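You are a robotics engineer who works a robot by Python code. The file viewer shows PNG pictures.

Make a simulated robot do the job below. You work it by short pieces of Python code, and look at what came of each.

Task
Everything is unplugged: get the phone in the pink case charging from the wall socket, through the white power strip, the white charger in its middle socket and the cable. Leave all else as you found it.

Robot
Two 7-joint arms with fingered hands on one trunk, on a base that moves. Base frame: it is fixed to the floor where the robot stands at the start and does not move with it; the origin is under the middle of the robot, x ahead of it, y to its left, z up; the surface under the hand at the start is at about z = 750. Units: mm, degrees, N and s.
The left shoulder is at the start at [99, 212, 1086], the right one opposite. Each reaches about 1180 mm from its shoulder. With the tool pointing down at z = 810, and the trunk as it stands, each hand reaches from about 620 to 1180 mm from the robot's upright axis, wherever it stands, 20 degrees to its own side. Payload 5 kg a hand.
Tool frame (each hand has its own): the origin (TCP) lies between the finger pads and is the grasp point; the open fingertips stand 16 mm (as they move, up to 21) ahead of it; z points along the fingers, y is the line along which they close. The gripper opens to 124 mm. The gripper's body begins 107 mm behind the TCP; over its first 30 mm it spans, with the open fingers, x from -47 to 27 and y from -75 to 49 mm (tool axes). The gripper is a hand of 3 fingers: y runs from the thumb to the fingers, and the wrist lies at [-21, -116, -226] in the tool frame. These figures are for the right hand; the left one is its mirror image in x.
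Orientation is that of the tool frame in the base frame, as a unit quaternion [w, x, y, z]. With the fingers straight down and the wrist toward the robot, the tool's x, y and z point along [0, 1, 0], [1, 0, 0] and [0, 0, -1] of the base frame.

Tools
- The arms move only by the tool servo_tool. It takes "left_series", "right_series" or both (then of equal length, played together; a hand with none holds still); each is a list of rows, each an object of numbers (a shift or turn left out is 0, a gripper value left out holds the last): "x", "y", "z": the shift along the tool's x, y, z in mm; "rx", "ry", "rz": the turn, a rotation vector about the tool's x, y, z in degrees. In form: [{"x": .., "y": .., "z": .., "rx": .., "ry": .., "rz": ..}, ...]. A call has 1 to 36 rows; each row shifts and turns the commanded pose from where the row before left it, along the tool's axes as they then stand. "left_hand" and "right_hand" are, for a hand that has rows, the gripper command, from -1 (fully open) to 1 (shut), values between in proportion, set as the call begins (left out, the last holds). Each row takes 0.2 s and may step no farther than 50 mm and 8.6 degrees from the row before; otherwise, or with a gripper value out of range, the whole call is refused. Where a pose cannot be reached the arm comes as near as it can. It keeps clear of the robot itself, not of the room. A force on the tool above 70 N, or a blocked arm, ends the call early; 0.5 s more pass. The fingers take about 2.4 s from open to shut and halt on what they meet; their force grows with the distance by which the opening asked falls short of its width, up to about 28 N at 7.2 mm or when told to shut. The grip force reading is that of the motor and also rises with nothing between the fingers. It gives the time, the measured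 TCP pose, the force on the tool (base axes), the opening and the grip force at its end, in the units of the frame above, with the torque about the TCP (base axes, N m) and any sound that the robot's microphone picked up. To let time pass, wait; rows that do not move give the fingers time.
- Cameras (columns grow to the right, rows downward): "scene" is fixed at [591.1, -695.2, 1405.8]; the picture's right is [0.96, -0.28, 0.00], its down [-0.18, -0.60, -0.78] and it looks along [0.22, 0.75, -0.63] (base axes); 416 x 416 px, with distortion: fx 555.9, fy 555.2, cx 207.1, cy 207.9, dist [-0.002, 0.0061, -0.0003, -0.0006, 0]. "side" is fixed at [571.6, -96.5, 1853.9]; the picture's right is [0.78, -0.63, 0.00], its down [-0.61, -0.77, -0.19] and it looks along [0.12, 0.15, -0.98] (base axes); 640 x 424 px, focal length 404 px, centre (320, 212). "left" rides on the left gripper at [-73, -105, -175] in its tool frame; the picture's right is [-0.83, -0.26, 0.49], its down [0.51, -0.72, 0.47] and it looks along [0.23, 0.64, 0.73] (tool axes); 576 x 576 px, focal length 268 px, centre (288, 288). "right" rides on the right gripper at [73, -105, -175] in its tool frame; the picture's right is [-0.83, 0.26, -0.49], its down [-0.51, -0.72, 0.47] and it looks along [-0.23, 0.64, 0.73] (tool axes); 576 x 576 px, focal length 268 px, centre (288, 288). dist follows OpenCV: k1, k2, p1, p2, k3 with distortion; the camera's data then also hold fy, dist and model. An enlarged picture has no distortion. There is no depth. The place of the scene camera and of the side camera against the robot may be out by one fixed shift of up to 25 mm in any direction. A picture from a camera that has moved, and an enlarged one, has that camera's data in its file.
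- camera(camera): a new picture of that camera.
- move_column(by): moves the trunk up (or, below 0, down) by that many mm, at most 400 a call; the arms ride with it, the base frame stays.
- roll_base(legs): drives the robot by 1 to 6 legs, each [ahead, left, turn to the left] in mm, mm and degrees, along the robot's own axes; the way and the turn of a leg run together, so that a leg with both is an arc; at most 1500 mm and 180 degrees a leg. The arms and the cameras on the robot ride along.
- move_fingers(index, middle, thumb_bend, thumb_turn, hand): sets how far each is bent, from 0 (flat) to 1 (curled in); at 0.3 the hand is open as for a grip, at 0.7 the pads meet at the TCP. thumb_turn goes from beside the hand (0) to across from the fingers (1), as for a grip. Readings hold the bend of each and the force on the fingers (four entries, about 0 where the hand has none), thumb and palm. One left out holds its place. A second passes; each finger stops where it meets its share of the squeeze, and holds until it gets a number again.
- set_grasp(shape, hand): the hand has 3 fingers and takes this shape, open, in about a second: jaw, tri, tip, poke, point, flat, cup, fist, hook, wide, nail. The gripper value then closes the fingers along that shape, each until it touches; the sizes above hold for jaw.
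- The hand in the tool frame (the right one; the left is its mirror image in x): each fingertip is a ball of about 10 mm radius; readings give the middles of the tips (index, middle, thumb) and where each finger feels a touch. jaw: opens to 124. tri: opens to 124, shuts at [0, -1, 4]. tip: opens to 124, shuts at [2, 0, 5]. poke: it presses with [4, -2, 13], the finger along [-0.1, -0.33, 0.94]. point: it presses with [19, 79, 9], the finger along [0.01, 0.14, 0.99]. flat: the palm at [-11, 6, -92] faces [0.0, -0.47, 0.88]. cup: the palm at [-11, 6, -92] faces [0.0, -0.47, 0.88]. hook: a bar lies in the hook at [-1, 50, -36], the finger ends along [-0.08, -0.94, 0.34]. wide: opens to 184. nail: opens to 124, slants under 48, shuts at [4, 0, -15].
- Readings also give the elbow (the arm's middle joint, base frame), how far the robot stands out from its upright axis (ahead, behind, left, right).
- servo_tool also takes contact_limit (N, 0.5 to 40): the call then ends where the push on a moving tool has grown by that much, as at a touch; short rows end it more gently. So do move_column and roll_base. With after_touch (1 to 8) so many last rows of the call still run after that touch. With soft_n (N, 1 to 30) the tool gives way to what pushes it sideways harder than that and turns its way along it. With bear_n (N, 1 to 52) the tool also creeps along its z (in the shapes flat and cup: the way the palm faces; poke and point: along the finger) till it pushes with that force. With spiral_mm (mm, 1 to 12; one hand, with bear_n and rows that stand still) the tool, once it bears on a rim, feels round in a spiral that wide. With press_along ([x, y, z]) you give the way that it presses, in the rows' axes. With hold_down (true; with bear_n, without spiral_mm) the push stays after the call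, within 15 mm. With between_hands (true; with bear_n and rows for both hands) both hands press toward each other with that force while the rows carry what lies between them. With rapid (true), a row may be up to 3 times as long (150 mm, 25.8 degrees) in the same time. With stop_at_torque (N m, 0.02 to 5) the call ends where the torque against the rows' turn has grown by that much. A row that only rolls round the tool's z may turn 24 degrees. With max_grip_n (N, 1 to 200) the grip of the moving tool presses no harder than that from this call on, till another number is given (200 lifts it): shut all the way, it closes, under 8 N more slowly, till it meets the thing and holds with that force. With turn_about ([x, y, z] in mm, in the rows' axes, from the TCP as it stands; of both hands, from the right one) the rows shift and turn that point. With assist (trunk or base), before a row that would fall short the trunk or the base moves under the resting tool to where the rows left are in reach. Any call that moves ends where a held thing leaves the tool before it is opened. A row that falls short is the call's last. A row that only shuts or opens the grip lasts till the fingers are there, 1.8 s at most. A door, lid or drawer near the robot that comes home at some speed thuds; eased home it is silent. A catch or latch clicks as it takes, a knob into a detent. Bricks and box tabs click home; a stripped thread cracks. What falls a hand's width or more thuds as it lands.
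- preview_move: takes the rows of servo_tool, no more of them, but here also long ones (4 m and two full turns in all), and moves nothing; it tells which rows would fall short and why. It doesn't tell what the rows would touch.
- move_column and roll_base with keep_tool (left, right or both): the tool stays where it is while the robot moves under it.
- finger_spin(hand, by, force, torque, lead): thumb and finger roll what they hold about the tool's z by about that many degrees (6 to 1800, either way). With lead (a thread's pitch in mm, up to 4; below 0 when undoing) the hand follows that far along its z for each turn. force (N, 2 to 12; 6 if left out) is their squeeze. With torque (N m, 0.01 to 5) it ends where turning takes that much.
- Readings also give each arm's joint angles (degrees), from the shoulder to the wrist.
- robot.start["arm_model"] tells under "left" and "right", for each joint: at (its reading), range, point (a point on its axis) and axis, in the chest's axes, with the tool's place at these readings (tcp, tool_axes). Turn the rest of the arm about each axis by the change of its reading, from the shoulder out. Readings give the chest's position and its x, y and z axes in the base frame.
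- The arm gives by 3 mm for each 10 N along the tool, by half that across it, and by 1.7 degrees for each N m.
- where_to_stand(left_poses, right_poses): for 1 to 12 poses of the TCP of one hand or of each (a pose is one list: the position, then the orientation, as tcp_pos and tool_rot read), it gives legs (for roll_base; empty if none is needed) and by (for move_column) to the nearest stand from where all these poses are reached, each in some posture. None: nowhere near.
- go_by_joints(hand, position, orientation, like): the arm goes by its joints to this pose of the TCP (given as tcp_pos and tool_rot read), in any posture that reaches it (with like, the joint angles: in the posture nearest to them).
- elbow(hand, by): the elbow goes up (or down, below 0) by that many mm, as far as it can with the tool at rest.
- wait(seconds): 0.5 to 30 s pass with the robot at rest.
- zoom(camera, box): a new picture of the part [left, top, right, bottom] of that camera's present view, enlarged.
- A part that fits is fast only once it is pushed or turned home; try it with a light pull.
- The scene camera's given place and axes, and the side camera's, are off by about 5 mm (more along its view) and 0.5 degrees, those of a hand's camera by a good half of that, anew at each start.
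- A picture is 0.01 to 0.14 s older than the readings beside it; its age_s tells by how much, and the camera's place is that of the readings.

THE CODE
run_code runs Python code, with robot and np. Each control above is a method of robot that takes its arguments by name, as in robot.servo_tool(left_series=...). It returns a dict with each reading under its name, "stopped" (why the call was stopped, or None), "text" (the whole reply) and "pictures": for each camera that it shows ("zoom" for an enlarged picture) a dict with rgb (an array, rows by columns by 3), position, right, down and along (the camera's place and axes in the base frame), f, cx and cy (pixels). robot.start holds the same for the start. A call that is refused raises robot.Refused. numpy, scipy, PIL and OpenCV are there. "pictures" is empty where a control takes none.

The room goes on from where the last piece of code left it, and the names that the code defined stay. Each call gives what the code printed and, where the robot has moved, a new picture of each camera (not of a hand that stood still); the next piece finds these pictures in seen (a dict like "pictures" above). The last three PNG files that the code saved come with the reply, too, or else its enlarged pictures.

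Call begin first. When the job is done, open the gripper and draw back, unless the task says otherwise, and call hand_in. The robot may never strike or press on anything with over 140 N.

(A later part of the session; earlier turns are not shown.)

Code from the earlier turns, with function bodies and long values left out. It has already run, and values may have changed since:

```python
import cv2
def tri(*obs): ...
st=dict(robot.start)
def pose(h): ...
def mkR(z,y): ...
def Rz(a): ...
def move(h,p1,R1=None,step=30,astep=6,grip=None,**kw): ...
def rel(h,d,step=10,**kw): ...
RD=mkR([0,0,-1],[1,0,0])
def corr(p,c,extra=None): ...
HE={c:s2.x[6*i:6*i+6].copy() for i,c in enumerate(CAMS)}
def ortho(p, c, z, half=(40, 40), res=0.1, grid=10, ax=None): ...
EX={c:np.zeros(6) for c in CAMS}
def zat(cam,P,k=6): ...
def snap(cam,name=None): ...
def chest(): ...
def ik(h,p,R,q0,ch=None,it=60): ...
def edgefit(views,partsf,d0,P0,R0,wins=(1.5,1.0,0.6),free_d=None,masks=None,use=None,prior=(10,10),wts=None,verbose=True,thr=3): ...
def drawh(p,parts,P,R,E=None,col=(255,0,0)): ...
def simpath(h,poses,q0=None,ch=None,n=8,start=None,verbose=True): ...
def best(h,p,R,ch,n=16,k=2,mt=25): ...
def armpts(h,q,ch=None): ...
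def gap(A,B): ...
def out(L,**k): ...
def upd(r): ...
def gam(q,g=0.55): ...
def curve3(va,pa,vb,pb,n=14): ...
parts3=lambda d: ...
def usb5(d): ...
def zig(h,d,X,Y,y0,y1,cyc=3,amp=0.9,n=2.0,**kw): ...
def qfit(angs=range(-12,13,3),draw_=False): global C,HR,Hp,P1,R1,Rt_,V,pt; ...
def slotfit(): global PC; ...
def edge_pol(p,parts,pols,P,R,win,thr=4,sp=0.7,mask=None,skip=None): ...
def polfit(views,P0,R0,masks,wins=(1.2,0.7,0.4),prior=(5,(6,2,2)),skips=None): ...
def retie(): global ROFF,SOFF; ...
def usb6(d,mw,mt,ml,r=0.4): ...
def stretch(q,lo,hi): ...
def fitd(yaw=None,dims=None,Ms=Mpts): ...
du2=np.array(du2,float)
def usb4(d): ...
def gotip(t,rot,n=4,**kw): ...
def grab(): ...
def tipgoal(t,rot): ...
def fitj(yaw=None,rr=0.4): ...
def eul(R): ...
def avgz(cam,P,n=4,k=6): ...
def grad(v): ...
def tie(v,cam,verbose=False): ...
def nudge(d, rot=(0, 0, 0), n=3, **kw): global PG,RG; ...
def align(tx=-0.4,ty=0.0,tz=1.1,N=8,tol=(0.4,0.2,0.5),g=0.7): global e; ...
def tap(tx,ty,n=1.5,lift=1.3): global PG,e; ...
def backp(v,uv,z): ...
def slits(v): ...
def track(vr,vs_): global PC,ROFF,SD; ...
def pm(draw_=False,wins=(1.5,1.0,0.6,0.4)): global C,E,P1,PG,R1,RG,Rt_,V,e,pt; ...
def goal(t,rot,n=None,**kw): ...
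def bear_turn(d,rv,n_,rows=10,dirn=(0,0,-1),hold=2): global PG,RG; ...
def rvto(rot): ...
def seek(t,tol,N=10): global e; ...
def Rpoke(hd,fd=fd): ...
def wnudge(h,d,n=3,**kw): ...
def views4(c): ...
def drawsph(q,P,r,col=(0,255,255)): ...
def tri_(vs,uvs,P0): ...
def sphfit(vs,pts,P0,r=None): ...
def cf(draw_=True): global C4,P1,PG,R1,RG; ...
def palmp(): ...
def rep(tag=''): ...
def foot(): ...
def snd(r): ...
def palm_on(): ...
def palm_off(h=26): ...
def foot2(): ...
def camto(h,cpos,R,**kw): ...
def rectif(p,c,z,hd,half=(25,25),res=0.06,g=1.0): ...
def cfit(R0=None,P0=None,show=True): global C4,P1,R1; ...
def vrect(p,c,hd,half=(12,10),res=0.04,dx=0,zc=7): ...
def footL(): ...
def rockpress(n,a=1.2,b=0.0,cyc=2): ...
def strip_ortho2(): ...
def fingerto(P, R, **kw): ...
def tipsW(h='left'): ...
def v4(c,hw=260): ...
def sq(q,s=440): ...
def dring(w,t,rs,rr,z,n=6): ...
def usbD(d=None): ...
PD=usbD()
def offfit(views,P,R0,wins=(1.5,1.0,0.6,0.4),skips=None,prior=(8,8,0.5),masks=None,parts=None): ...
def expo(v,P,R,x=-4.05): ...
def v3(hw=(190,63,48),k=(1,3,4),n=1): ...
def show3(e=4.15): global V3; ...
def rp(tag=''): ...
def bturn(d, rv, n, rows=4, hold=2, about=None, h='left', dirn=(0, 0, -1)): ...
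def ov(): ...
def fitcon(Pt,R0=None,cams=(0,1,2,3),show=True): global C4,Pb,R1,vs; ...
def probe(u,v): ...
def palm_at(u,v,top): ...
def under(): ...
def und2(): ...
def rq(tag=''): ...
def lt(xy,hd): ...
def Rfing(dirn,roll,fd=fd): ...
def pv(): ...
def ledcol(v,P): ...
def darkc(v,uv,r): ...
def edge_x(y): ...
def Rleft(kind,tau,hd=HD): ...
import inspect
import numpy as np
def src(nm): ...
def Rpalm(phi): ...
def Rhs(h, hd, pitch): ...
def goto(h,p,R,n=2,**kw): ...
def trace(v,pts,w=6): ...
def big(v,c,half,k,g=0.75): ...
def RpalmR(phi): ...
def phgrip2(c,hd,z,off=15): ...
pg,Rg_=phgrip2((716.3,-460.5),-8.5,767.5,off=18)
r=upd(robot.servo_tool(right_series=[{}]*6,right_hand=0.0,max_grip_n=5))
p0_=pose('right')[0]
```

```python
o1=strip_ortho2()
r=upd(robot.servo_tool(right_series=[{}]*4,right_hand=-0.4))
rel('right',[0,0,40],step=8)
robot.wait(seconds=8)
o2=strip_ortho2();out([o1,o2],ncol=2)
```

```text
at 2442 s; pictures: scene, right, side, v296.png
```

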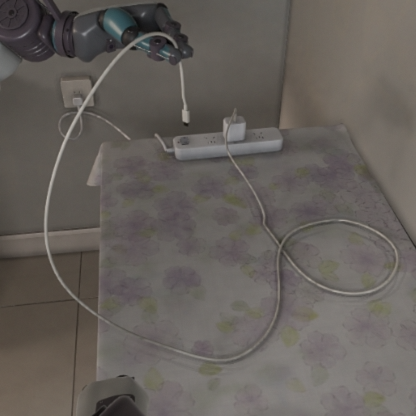

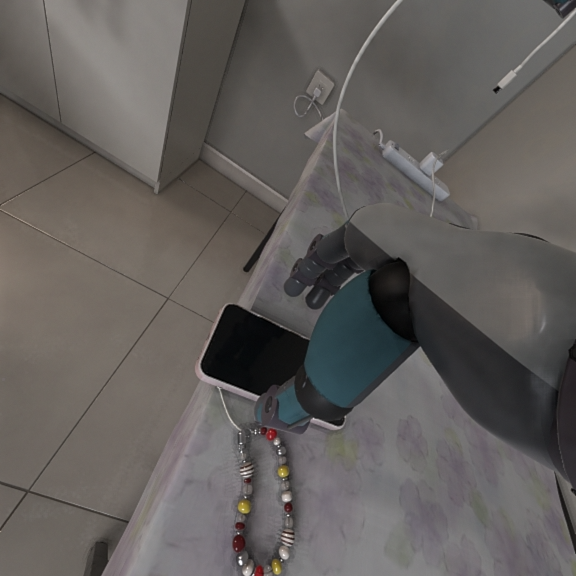

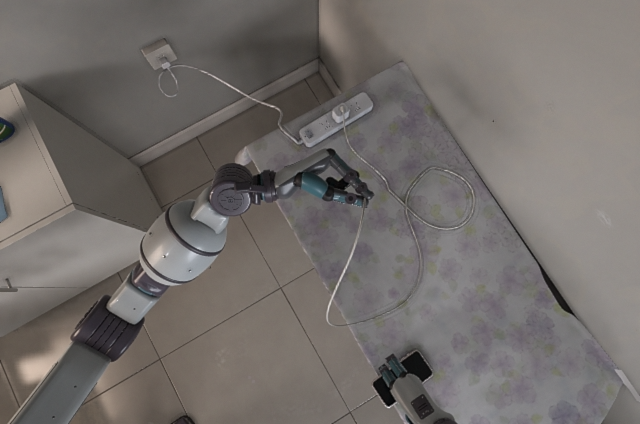

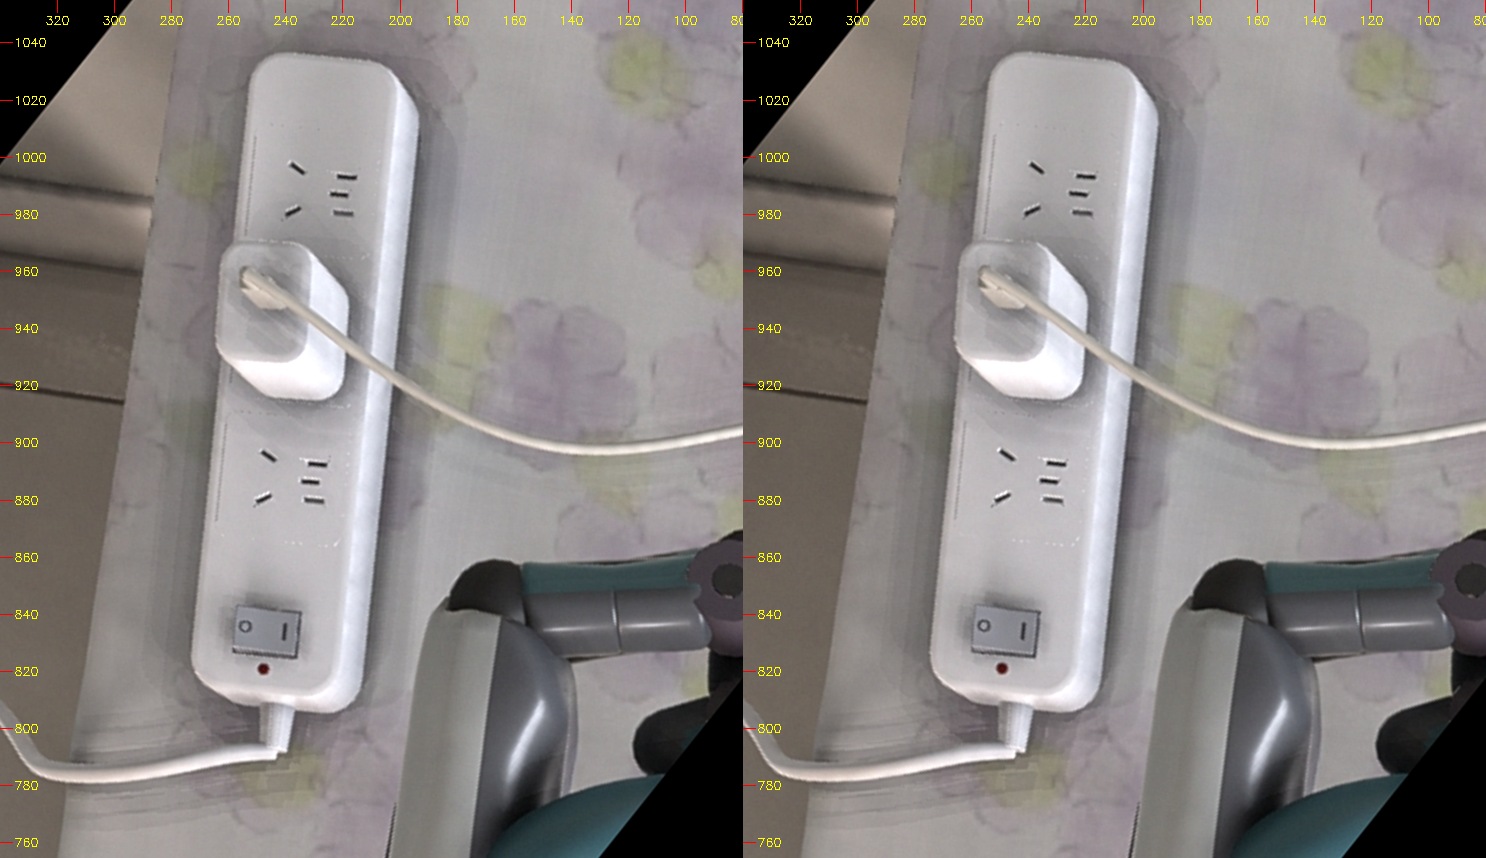

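```python
def strip_track(ref=[None]):
    z=zat('side',np.array([900,210,780.]),k=4)
    o=cv2.cvtColor(ortho(z,(905,210),780,half=(150,130),res=0.35,grid=0),cv2.COLOR_RGB2GRAY)
    if ref[0] is None: ref[0]=o
    res=[]
    for (x,y) in ((987,227),(887,236)):
        u=int((210+130-y)/0.35);v=int((905+150-x)/0.35);T=ref[0][v-45:v+45,u-50:u+50]
        u0,v0=max(0,u-250),max(0,v-130)
        m=cv2.matchTemplate(o[v0:v+130,u0:u+250],T,cv2.TM_CCOEFF_NORMED);_,mx,_,(a,b)=cv2.minMaxLoc(m)
        res.append([x-(b+v0+45-v)*0.35,y-(a+u0+50-u)*0.35,mx])
    res=np.array(res);d=res[0,:2]-res[1,:2]
    return np.round(np.r_[res[:,:2].mean(0)-15*d/np.linalg.norm(d),np.degrees(np.arctan2(d[1],d[0])),res[:,2].min()],2)
print(strip_track())
for i in range(3):
    robot.wait(seconds=5);print(strip_track())
```

```text
[922.06 232.84  -5.14   1.  ]
[922.06 232.84  -5.14   1.  ]
[922.06 232.84  -5.14   1.  ]
[922.06 232.84  -5.14   1.  ]
at 2457 s; pictures: scene, side, 5869_zoom.png, 5872_zoom.png, 5875_zoom.png
```

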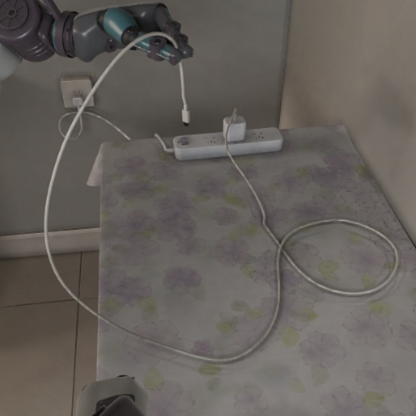

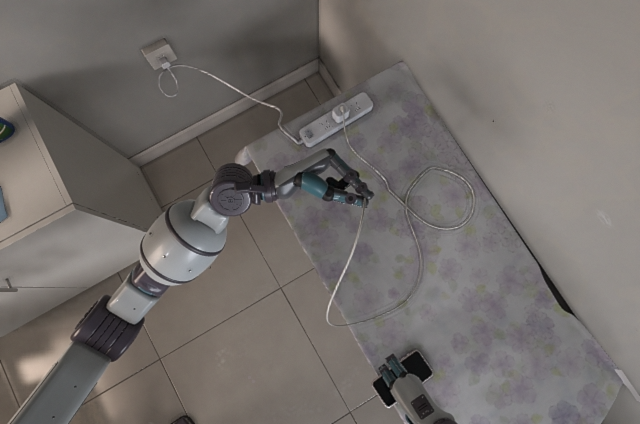

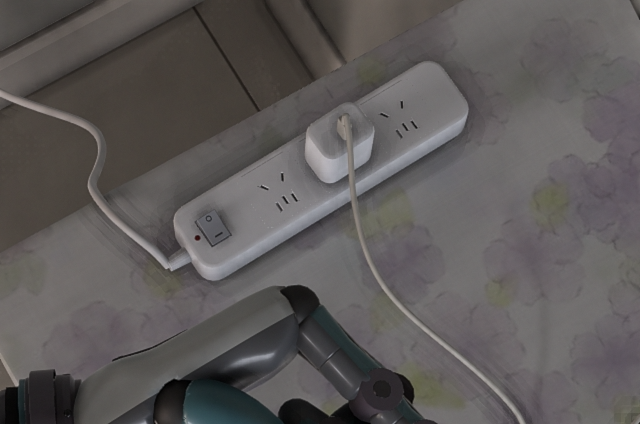

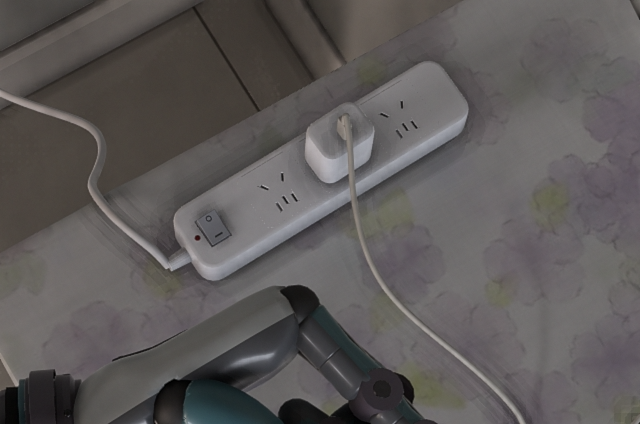

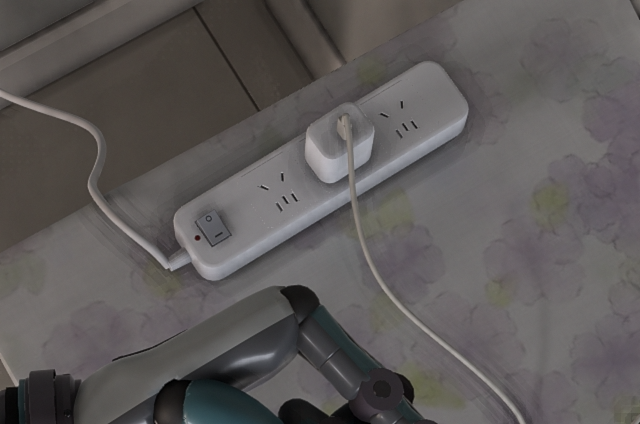

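```python
import os,glob
def tr(n=2,t=2.0,lab=''):
    o=[strip_track()]
    for i in range(n):
        upd(robot.wait(seconds=t));o.append(strip_track())
    print(lab,st['clock'],[list(x[:3]) for x in o])
pg2=pose('right')[0]
r=move('right',np.r_[pg2[:2],769],Rg_,step=6,contact_limit=3);print(pose('right')[0],r['stopped'])
tr(lab='hover')
r=upd(robot.servo_tool(right_series=[{}]*4,right_hand=0.0,max_grip_n=5));print(st['right_finger forces'])
tr(lab='hold')
r=upd(robot.servo_tool(right_series=[{}]*4,right_hand=-0.4))
rel('right',[0,0,40],step=10)
tr(n=1,lab='after')
out([strip_ortho2()])
```

```text
[ 595.5 -404.1  769. ] None
hover 2463.5 [[np.float64(922.06), np.float64(233.19), np.float64(-5.14)], [np.float64(922.06), np.float64(233.19), np.float64(-5.14)], [np.float64(922.06), np.float64(233.19), np.float64(-5.14)]]
[0.9, 2.4, 0.1, 0.0, 3.3, 0.0]
hold 2469.0 [[np.float64(922.06), np.float64(233.89), np.float64(-5.14)], [np.float64(922.06), np.float64(233.89), np.float64(-5.14)], [np.float64(922.06), np.float64(233.89), np.float64(-5.14)]]
after 2474.1 [[np.float64(922.41), np.float64(234.94), np.float64(-5.14)], [np.float64(922.41), np.float64(234.94), np.float64(-5.14)]]
at 2474 s; pictures: scene, side, v297.png
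```

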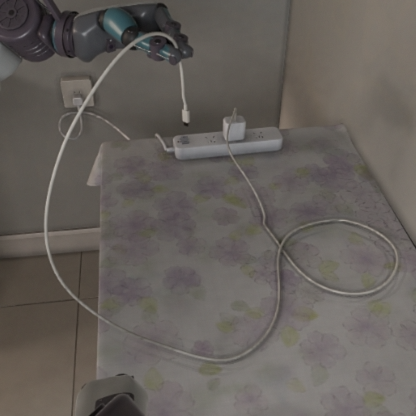

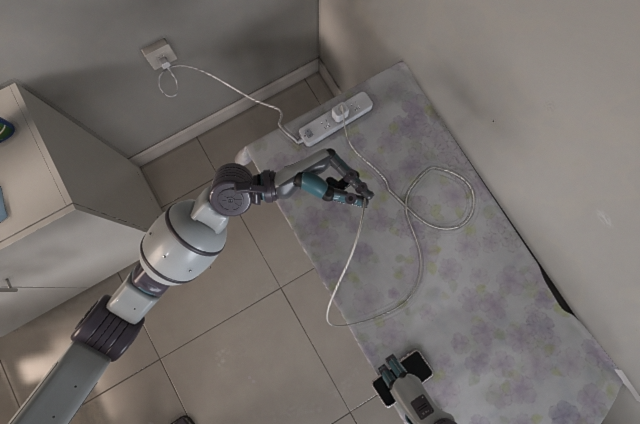

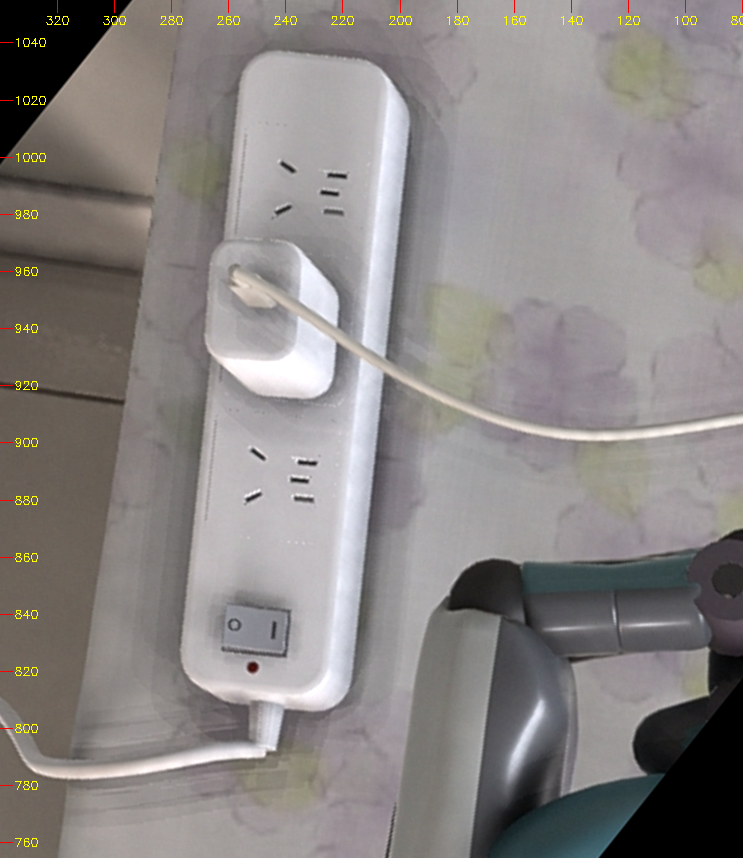

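```python
def hs(h,p,R,w=14):
    s_=1 if h=='right' else -1
    L=[[3,w+10,5,10],[5,w+20,-18,12],[8,w+32,-42,13],[9,50,-65,14],[9,50,-90,16],[-16,50,-90,16],[-16,42,-55,14],[-14,18,-50,13],[-13,-4,-60,12],
       [0,-w-11,4,12],[0,-w-20,-20,15],[0,-w-30,-50,16],[3,-48,-85,22],[3,-50,-115,24],[-5,25,-115,34],[-8,-15,-135,36],[-12,-55,-165,42],[-21,-116,-226,58],[73,-105,-175,22],[40,-105,-190,15]]
    L=np.array(L,float);L[:,0]*=s_
    return p+L[:,:3]@R.T,L[:,3]
def HRb(tau):  # B in right tool frame: tip toward +x/+z, round side to the hand
    t=np.radians(tau);return mkR([np.cos(t),0,np.sin(t)],[0,-1,0])
def RB(sq,tilt=(0,0)):  # hanging B with square side at heading sq
    x=Rz(sq)@[1,0,0];z=np.array([0,0,-1.]);return np.column_stack([x,np.cross(z,x),z])
pl_=np.array([690,-220,1090.])
for hdL in (-90,-110,-125):
    RL=Rhs('left',hdL,0);q=ik('left',pl_,RL,st['left_joint angles']);print('left',hdL,None if q is None else np.round(q))
    Bp=pl_+RL@[0,0,-12]+[0,0,-98]
    for tau in (30,40):
        for sq in (-43,-10):
            Rt=RB(sq)@HRb(tau).T
            print('   tau',tau,'sq',sq,'gap',round(gap(hs('left',pl_,RL,0),hs('right',Bp,Rt,8))))
for tau in (30,40):
    print(tau);best('right',np.array([690,-210,990.]),RB(-43)@HRb(tau).T,chest(),n=10,k=3,mt=5)
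```

```text
left -90 [ 84.  18. -15.  74.  89. -51.  40.]
   tau 30 sq -43 gap -15
   tau 30 sq -10 gap 7
   tau 40 sq -43 gap -32
   tau 40 sq -10 gap -5
left -110 [ 96.  15. -16.  50. 106. -72.  20.]
   tau 30 sq -43 gap -4
   tau 30 sq -10 gap 25
   tau 40 sq -43 gap -21
   tau 40 sq -10 gap 11
left -125 None
   tau 30 sq -43 gap 9
   tau 30 sq -10 gap 34
   tau 40 sq -43 gap -3
   tau 40 sq -10 gap 23
30
     m 34 [121.  11. -89.  80.  23. -72.  11.] 259 [ 278. -565. 1122.]
     m 33 [ 130.   10. -103.   80.   31.  -67.   20.] 259 [ 276. -558. 1191.]
     m 32 [ 136.    9. -111.   80.   35.  -64.   26.] 259 [ 271. -545. 1234.]
40
     m 35 [121.  12. -85.  78.  32. -70.   9.] 287 [ 277. -571. 1123.]
     m 35 [129.  12. -96.  78.  38. -65.  16.] 287 [ 276. -570. 1179.]
     m 30 [105.   7. -60.  78.  16. -77.  -8.] 287 [ 262. -534. 1007.]
at 2474 s; pictures: none, as the robot has not moved
```

```python
move('right',np.array([600,-480,900.]),Rz(60)@RD)
move('right',np.array([560,-520,1000.]),Rz(10)@RD)
r=upd(robot.set_grasp(shape='tip',hand='right'))
pl_=np.array([690,-130,1200.]);RL=Rhs('left',-108,0)
q=simpath('left',[(pl_,RL)])
move('left',pl_,RL,step=8,astep=2.5);robot.wait(seconds=2)
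print(st['left_joint angles'],strip_track())
```

```text
[ 690. -130. 1200.] [103.  20. -12.  48. 104. -78.  27.] {'cab': 322, 'items': 313, 'table': 264, 'wallL': 637} [ 241.   71. 1015.]
[102.7, 19.3, -10.8, 48.1, 102.4, -78.0, 27.4] [922.76 237.04  -5.14   0.98]
at 2486 s; pictures: scene, right, left, side, 5911_zoom.png
```

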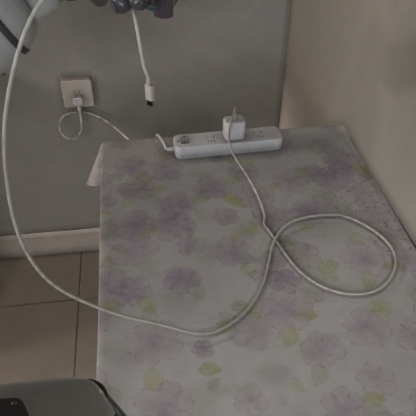

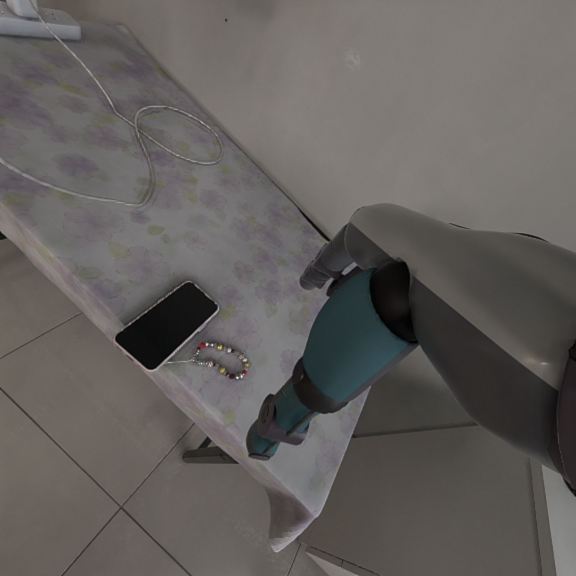

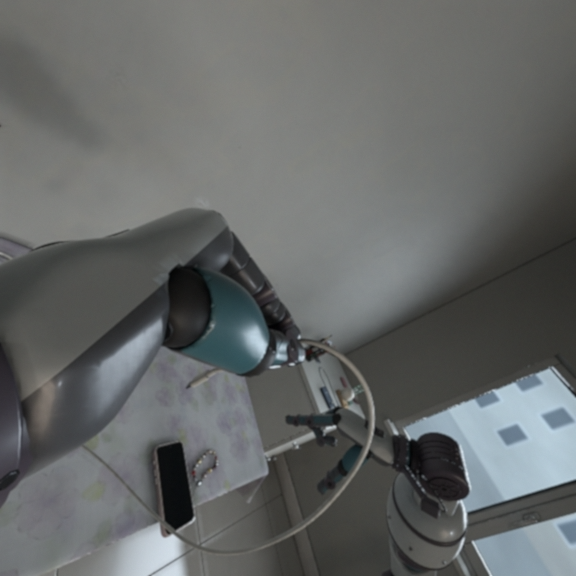

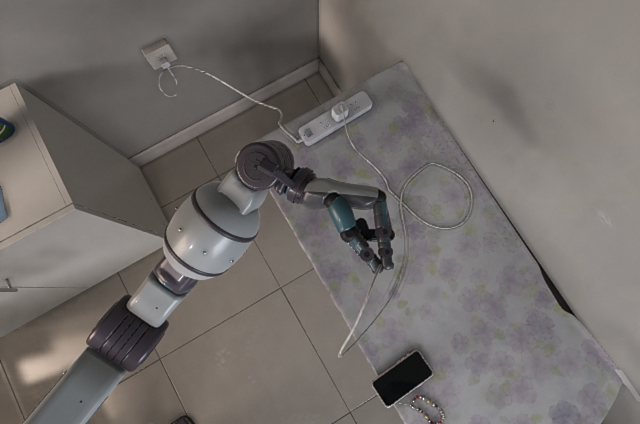

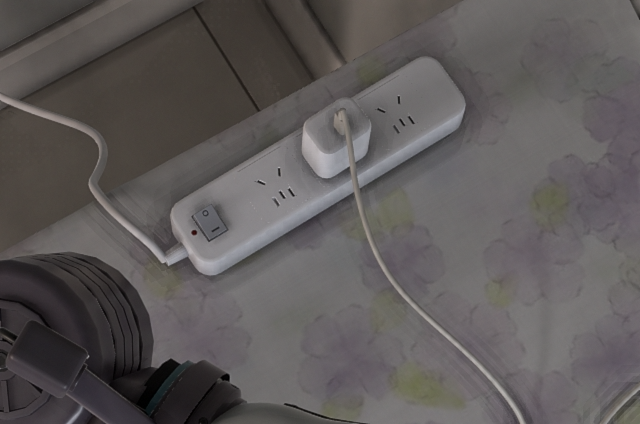

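```python
vs=corr(snap('scene'),HE['scene'],EX['scene']);vl=corr(snap('left'),HE['left'],EX['left']);vd=corr(snap('side'),HE['side'],EX['side'])
B0,e=tri((vs,149,92),(vl,198,381));print(B0,e)
bow=curve3(vs,[(40,5),(18,50),(8,110),(5,170),(17,230),(45,275),(85,302),(130,318),(200,333)],vl,[(305,343),(340,358),(365,395),(371,430),(355,475),(320,515),(270,545),(215,551),(170,530),(130,490),(90,450)],n=10);print(np.round(bow))
C=[avgz(c,B0,n=2,k=8) for c in ('left','scene')]
out([gam(c,0.8) for c in C],ncol=2)
```

```text
[ 701.41 -141.59 1101.71] [0.99 0.99]
[[ 605. -185. 1221.    0.   35.]
 [ 580. -217. 1195.    0.   44.]
 [ 559. -172. 1129.    0.   75.]
 [ 547. -201. 1090.    0.   81.]
 [ 565. -393. 1169.    0.   37.]
 [ 574. -441. 1168.    1.   33.]
 [ 590. -476. 1168.    1.   29.]
 [ 612. -242.  881.    0.  125.]
 [ 668. -239.  834.    1.  139.]
 [ 655. -524. 1164.    1.   18.]]
at 2486 s; pictures: v298.png
```

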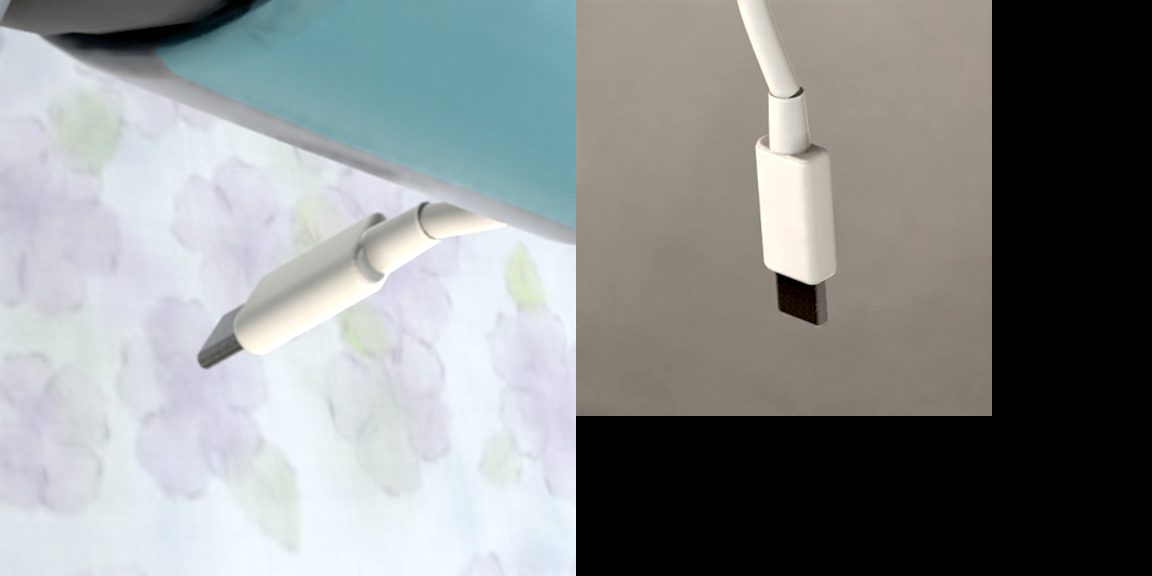

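```python
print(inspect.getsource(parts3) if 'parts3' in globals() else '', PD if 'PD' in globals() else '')
def fitB(C,Npx,Tpx,sq,show=True):
    N,e1=tri(*[(C[i],*uv) for i,uv in Npx]);T,e2=tri(*[(C[i],*uv) for i,uv in Tpx]);print(N,e1,T,e2,np.linalg.norm(N-T))
    ax=(T-N)/np.linalg.norm(T-N);x=Rz(sq)@[1,0,0];R=mkR(ax,np.cross(ax,x));P=N+26.4*ax
    P,R,d,E=edgefit(C,usbD,du2,P,R,wins=(1.5,1.0,0.6,0.4,0.3),prior=(10,30))
    if show: out([drawh(q,usbD(du2),P,R,E[i]) for i,q in enumerate(C)],ncol=3)
    print(P,R,'sq',np.degrees(np.arctan2(R[1,0],R[0,0])));return P,R
PB,RBm=fitB(C,[(0,(428,221)),(1,(210,93))],[(0,(212,345)),(1,(226,319))],-50)
pl_,RL=pose('left')
for tau in (25,30,35,40):
    Rt=RBm@HRb(tau).T;Pp=PB-10.5*RBm[:,2]
    print(tau,'gap',round(gap(hs('left',pl_,RL,0),hs('right',Pp,Rt,6))),np.round(Pp+Rt@[-21,-116,-226]))
best('right',Pp,RBm@HRb(30).T,chest(),n=10,k=3,mt=5);print(st['right_joint angles'])
```

```text
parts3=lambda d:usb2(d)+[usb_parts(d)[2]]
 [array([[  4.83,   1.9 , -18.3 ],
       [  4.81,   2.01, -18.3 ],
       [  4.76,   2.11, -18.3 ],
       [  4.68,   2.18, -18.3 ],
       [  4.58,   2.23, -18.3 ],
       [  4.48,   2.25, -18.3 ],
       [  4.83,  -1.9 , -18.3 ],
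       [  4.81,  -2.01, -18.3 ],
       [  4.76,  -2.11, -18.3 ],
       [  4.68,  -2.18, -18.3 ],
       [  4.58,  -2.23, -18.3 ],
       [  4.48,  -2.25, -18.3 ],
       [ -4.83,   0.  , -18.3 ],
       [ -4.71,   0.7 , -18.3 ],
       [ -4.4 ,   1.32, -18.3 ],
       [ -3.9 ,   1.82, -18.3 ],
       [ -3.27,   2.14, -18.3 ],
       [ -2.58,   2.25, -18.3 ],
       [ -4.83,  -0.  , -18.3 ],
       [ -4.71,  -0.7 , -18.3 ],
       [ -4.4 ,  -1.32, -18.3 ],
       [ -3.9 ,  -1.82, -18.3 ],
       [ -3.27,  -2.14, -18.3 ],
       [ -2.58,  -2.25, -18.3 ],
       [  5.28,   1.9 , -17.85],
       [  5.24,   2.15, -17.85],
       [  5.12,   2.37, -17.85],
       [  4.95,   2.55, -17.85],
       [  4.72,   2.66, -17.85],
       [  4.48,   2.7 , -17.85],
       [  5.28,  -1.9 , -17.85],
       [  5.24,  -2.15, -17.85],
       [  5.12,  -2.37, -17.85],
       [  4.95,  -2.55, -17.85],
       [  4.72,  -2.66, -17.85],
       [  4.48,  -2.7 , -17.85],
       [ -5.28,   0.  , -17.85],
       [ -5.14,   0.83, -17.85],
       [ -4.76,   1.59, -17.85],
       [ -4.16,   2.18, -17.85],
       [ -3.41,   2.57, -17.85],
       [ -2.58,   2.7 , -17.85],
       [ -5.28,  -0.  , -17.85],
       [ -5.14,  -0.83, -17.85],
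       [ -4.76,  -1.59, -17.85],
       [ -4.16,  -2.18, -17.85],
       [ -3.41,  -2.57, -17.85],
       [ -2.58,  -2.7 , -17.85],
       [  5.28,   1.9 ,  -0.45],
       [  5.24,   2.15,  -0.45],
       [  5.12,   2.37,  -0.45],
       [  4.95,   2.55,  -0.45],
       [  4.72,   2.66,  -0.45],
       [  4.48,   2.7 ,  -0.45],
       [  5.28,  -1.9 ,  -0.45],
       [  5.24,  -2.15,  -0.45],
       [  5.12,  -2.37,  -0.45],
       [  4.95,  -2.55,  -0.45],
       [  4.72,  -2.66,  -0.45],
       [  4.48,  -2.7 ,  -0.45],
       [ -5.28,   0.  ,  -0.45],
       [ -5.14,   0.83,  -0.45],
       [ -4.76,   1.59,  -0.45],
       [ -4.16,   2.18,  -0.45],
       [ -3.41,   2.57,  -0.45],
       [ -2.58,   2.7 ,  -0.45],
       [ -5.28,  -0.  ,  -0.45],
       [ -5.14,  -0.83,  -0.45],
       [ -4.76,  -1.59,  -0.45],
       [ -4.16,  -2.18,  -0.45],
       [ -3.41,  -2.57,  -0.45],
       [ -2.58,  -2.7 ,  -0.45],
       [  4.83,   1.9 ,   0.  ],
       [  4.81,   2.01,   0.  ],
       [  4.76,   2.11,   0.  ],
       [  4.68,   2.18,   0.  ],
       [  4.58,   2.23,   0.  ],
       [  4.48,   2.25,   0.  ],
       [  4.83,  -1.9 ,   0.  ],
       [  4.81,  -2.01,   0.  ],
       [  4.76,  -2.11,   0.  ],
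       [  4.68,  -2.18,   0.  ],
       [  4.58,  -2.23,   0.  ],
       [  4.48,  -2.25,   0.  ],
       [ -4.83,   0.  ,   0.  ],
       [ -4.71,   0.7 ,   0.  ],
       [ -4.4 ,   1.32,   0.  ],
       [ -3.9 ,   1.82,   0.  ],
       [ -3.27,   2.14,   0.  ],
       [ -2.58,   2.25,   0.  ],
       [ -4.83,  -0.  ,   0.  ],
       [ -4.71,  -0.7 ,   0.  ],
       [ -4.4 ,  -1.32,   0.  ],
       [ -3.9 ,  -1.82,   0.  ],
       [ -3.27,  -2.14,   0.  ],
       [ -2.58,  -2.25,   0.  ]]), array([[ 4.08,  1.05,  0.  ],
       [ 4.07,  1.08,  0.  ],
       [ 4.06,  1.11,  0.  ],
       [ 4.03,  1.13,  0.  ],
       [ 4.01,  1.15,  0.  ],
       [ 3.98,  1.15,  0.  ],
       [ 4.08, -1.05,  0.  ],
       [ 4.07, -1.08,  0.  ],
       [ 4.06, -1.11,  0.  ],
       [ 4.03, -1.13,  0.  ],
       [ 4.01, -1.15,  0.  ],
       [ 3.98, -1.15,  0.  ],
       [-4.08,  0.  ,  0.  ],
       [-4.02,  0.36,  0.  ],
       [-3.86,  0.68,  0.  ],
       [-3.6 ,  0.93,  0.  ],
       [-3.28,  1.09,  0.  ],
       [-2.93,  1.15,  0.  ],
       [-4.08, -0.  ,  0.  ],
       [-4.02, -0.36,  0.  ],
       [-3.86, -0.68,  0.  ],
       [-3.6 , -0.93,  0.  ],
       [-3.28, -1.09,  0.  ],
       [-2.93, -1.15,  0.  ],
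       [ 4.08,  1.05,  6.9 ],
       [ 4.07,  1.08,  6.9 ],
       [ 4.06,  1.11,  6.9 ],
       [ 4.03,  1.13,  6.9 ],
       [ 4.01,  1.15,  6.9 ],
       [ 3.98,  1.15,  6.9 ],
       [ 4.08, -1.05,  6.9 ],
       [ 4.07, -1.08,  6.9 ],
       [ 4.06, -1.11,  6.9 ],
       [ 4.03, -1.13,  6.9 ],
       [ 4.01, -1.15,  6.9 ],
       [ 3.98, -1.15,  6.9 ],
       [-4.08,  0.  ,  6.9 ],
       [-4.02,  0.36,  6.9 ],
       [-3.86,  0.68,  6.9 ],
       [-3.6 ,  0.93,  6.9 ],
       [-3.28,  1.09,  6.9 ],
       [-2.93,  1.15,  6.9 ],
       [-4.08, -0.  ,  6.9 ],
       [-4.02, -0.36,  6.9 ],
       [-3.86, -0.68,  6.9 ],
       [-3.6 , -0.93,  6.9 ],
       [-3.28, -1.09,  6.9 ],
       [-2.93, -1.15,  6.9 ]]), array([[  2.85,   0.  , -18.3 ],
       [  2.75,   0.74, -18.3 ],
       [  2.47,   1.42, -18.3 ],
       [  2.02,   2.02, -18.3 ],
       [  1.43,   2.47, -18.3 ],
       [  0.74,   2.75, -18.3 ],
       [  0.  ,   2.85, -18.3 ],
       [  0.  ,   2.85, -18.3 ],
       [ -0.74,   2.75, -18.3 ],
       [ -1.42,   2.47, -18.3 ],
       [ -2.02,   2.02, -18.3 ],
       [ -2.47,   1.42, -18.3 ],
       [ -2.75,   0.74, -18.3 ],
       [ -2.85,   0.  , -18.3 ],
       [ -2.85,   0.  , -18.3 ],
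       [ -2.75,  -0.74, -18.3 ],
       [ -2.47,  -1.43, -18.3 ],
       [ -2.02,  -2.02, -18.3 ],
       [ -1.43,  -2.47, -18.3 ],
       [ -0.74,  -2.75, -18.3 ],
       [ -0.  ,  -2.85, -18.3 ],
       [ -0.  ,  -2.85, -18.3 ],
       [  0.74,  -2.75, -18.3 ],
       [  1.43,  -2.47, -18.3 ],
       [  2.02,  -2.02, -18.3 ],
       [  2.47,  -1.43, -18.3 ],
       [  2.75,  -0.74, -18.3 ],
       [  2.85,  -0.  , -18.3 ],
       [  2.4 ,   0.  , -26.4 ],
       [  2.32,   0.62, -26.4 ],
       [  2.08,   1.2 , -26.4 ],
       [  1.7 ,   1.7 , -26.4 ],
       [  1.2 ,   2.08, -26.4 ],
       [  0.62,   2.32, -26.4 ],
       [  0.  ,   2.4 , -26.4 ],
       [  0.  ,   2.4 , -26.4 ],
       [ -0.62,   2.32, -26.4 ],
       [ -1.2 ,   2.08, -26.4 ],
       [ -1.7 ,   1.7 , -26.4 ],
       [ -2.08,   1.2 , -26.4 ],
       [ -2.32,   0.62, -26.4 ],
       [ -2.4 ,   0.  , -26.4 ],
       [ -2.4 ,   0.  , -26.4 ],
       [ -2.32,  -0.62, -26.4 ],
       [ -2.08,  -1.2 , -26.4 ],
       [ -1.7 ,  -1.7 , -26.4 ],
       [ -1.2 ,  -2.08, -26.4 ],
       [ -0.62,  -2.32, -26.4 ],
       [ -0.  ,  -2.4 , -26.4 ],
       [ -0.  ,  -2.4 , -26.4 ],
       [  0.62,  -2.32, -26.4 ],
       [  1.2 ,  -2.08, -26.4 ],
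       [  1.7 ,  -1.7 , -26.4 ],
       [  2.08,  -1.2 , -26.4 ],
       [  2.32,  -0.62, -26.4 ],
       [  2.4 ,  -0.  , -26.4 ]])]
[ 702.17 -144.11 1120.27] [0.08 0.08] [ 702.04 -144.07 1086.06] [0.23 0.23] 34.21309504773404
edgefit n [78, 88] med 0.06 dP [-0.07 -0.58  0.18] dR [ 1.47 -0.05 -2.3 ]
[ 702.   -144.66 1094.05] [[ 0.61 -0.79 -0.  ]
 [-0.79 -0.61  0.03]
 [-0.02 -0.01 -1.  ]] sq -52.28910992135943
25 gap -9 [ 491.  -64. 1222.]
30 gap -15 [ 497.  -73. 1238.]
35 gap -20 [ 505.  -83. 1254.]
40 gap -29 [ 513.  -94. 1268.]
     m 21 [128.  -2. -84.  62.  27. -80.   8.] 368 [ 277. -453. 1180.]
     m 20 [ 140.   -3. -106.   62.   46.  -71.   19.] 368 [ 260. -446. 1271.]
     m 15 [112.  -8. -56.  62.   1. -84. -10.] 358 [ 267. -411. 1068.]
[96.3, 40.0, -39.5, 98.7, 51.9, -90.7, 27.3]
at 2486 s; pictures: v299.png
```

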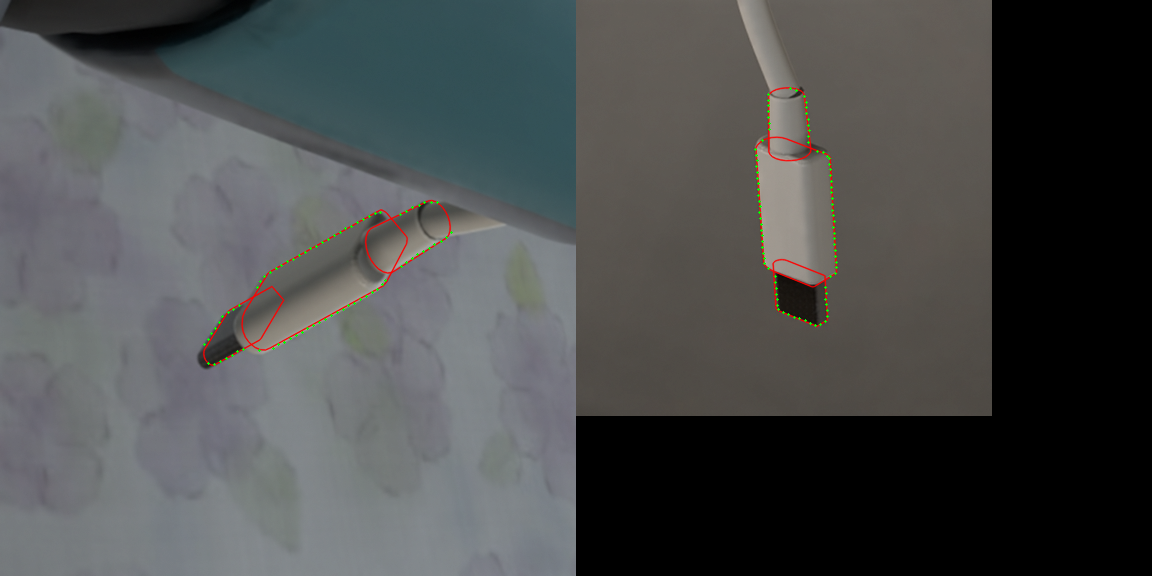

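```python
def Rroll(hd,pitch,roll):
    R=Rhs('left',hd,pitch);best_=None
    for s in (1,-1):
        R2=R@Rz(s*roll)
        if R2[2,1]<=R[2,1]+1e-9: best_=R2
    return best_
pl_=np.array([700,-150,1150.]);RL=Rroll(-100,0,45);print(RL)
q=simpath('left',[(pl_,RL)])
if q is not None:
    move('left',pl_,RL,step=6,astep=2);robot.wait(seconds=2);print(st['left_joint angles'],st['left_width'],strip_track())
```

```text
[[-0.7   0.7  -0.17]
 [ 0.12 -0.12 -0.98]
 [-0.71 -0.71  0.  ]]
[ 700. -150. 1150.] [106.  23. -24.  51.  92. -85.  73.] {'cab': 390, 'items': 352, 'table': 314, 'wallL': 668} [ 239.   92. 1037.]
[105.4, 23.5, -24.5, 51.8, 92.5, -84.4, 73.0] 0.0 [922.76 237.04  -5.14   0.98]
at 2493 s; pictures: scene, left, side, 5925_zoom.png
```

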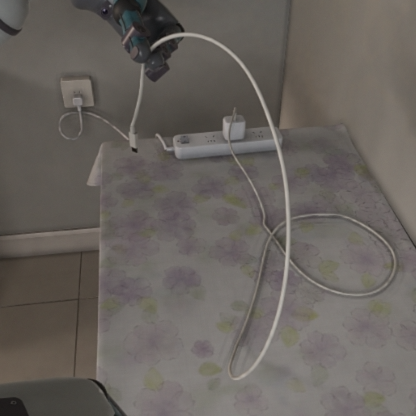

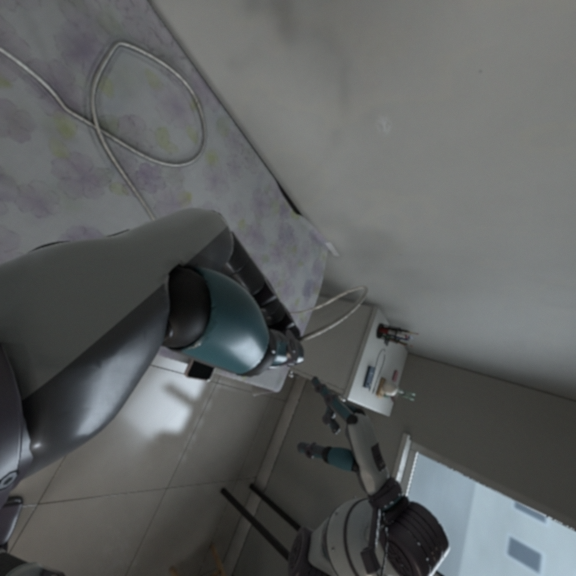

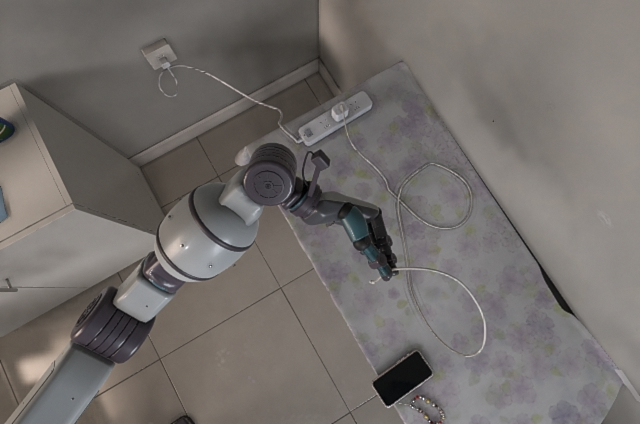

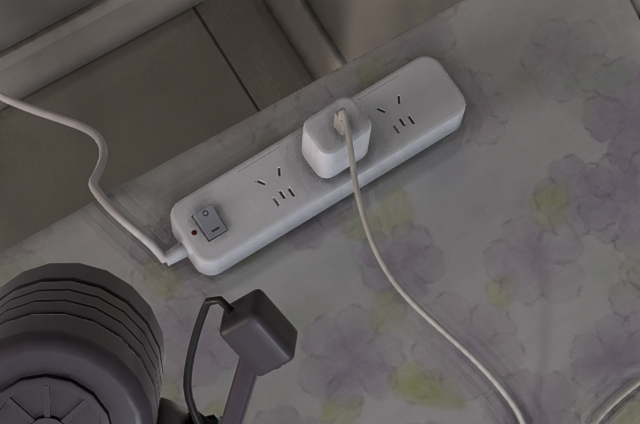

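```python
vs=corr(snap('scene'),HE['scene'],EX['scene']);vd=corr(snap('side'),HE['side'],EX['side']);vl=corr(snap('left'),HE['left'],EX['left'])
B0,e=tri((vs,133,142),(vd,372,283),(vl,260,393));print(B0,e)
C=[avgz(c,B0,n=2,k=8) for c in ('left','scene','side')]
out([gam(c,0.8) for c in C],ncol=3)
```

```text
[ 663.26 -178.83 1092.16] [25.48 24.84 29.38]
at 2493 s; pictures: v300.png
```

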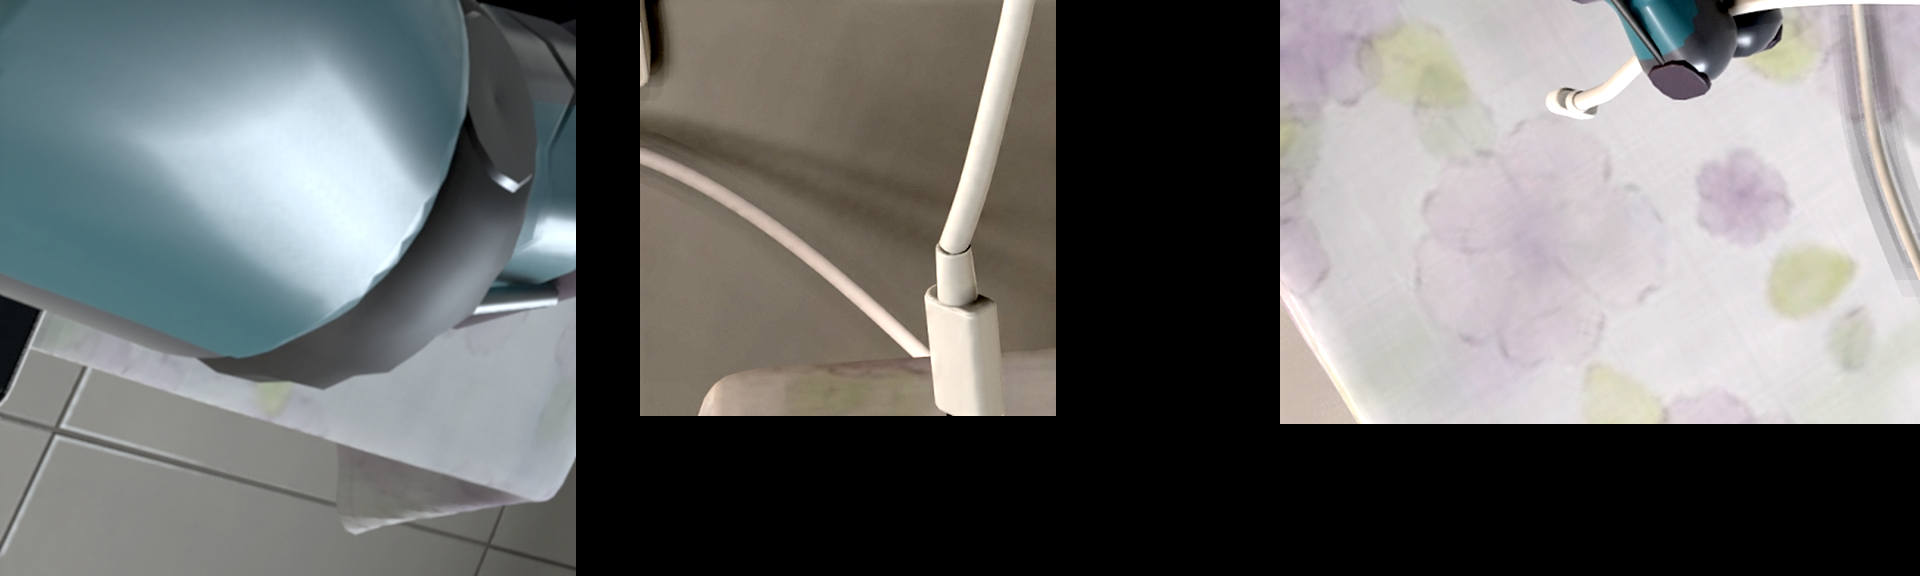

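```python
N_,e=tri((C[1],315,248),(C[2],298,101));print(N_,e)
pl_,RL=pose('left');sq=-58
PB=N_-[0,0,26.4];RBm=RB(sq)
for tau in (30,35,40,45):
    Rt=RBm@HRb(tau).T;Pp=PB-10.5*RBm[:,2]
    print(tau,'gap',round(gap(hs('left',pl_,RL,0),hs('right',Pp,Rt,6))),np.round(Pp+Rt@[-21,-116,-226]))
Rt=RBm@HRb(35).T
best('right',Pp,Rt,chest(),n=10,k=3,mt=5);print(st['right_joint angles'])
pre=Pp+[-25,35,-55]
path=[(np.array([560,-350,950.]),Rz(15)@Rt),(np.array([590,-170,940.]),Rt),(pre,Rt),(Pp,Rt)]
q=simpath('right',path)
A_=armpts('left',np.array(st['left_joint angles']))
for p_,R_ in path: print(round(gap(hs('left',pl_,RL,0),hs('right',p_,R_,14))),round(gap((A_[0][:16],A_[1][:16]),hs('right',p_,R_,14))))
```

```text
[ 678.68 -156.77 1071.24] [0.04 0.04]
30 gap 8 [ 482.  -61. 1187.]
35 gap 1 [ 489.  -71. 1202.]
40 gap -7 [ 496.  -83. 1217.]
45 gap -13 [ 503.  -95. 1230.]
     m 22 [130.  -1. -93.  65.  35. -82.  19.] 337 [ 277. -461. 1198.]
     m 19 [115.  -4. -68.  65.  11. -89.   3.] 337 [ 274. -441. 1085.]
     m 18 [113.  -5. -65.  65.   8. -89.   1.] 337 [ 272. -436. 1073.]
[96.2, 40.0, -39.6, 98.7, 51.9, -90.6, 27.3]
[ 560. -350.  950.] [102.  31. -70. 110.  16. -83.   3.] {'cab': 799, 'items': 798, 'table': 294, 'wallL': 1136} [ 204. -722.  997.]
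[ 590. -170.  940.] [105.   3. -74.  84.   7. -97.  12.] {'cab': 590, 'items': 593, 'table': 276, 'wallL': 900} [ 261. -498. 1004.]
[ 654. -122. 1000.] [112.  -6. -71.  66.   9. -90.   8.] {'cab': 588, 'items': 586, 'table': 278, 'wallL': 844} [ 268. -425. 1060.]
[ 679. -157. 1055.] [115.  -4. -69.  65.  12. -89.   4.] {'cab': 599, 'items': 592, 'table': 302, 'wallL': 847} [ 275. -443. 1090.]
206 272
136 53
46 -7
1 40
at 2493 s; pictures: none, as the robot has not moved
```

```python
def Rq(psi,tau=45): return RB(psi)@HRb(tau).T
for psi in (-15,0,15,30,55):
    Rt=Rq(psi);print(psi,round(gap(hs('left',pl_,RL,0),hs('right',Pp,Rt,8))),round(gap((A_[0][:16],A_[1][:16]),hs('right',Pp,Rt,8))))
path=[(np.array([570,-330,980.]),Rq(5)),(Pp+[-60,0,-15],Rq(0)),(Pp,Rq(0)),(Pp,Rq(58))]
q=simpath('right',path)
```

```text
-15 26 115
0 38 130
15 45 145
30 45 159
55 43 187
[ 570. -330.  980.] [ 97.  36. -52. 102.  70. -59. -57.] {'cab': 964, 'items': 951, 'table': 306, 'wallL': 1265} [ 170. -767.  982.]
[ 619. -157. 1040.] [107.  16. -57.  88.  57. -63. -44.] {'cab': 819, 'items': 799, 'table': 311, 'wallL': 1076} [ 256. -610. 1028.]
[ 679. -157. 1055.] [110.  12. -56.  75.  61. -60. -52.] {'cab': 822, 'items': 802, 'table': 317, 'wallL': 1068} [ 267. -579. 1053.]
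[ 679. -157. 1055.] [ 121.   -3.  -47.   22.  104.  -94. -136.] {'cab': 866, 'items': 850, 'table': 329, 'wallL': 1083} [ 280. -457. 1152.]
at 2493 s; pictures: none, as the robot has not moved
```

```python
move('right',np.array([570,-330,980.]),Rq(0),grip=0.55)
move('right',Pp+[-55,10,-15],Rq(-15),step=15);upd(robot.wait(seconds=1));print(st['right_width'],st['right_fingertips'],st['right_joint angles'])
C=[avgz(c,Pp,n=2,k=8) for c in ('right','scene','side')]
out([gam(c,0.8) for c in C],ncol=3)
```

```text
28.6 [[1.2, 23.2, 4.3], [-13.3, -3.9, -57.6], [0.2, -25.0, 3.5]] [107.6, 12.0, -59.0, 87.5, 41.1, -68.9, -25.4]
at 2501 s; pictures: scene, right, side, v301.png
```

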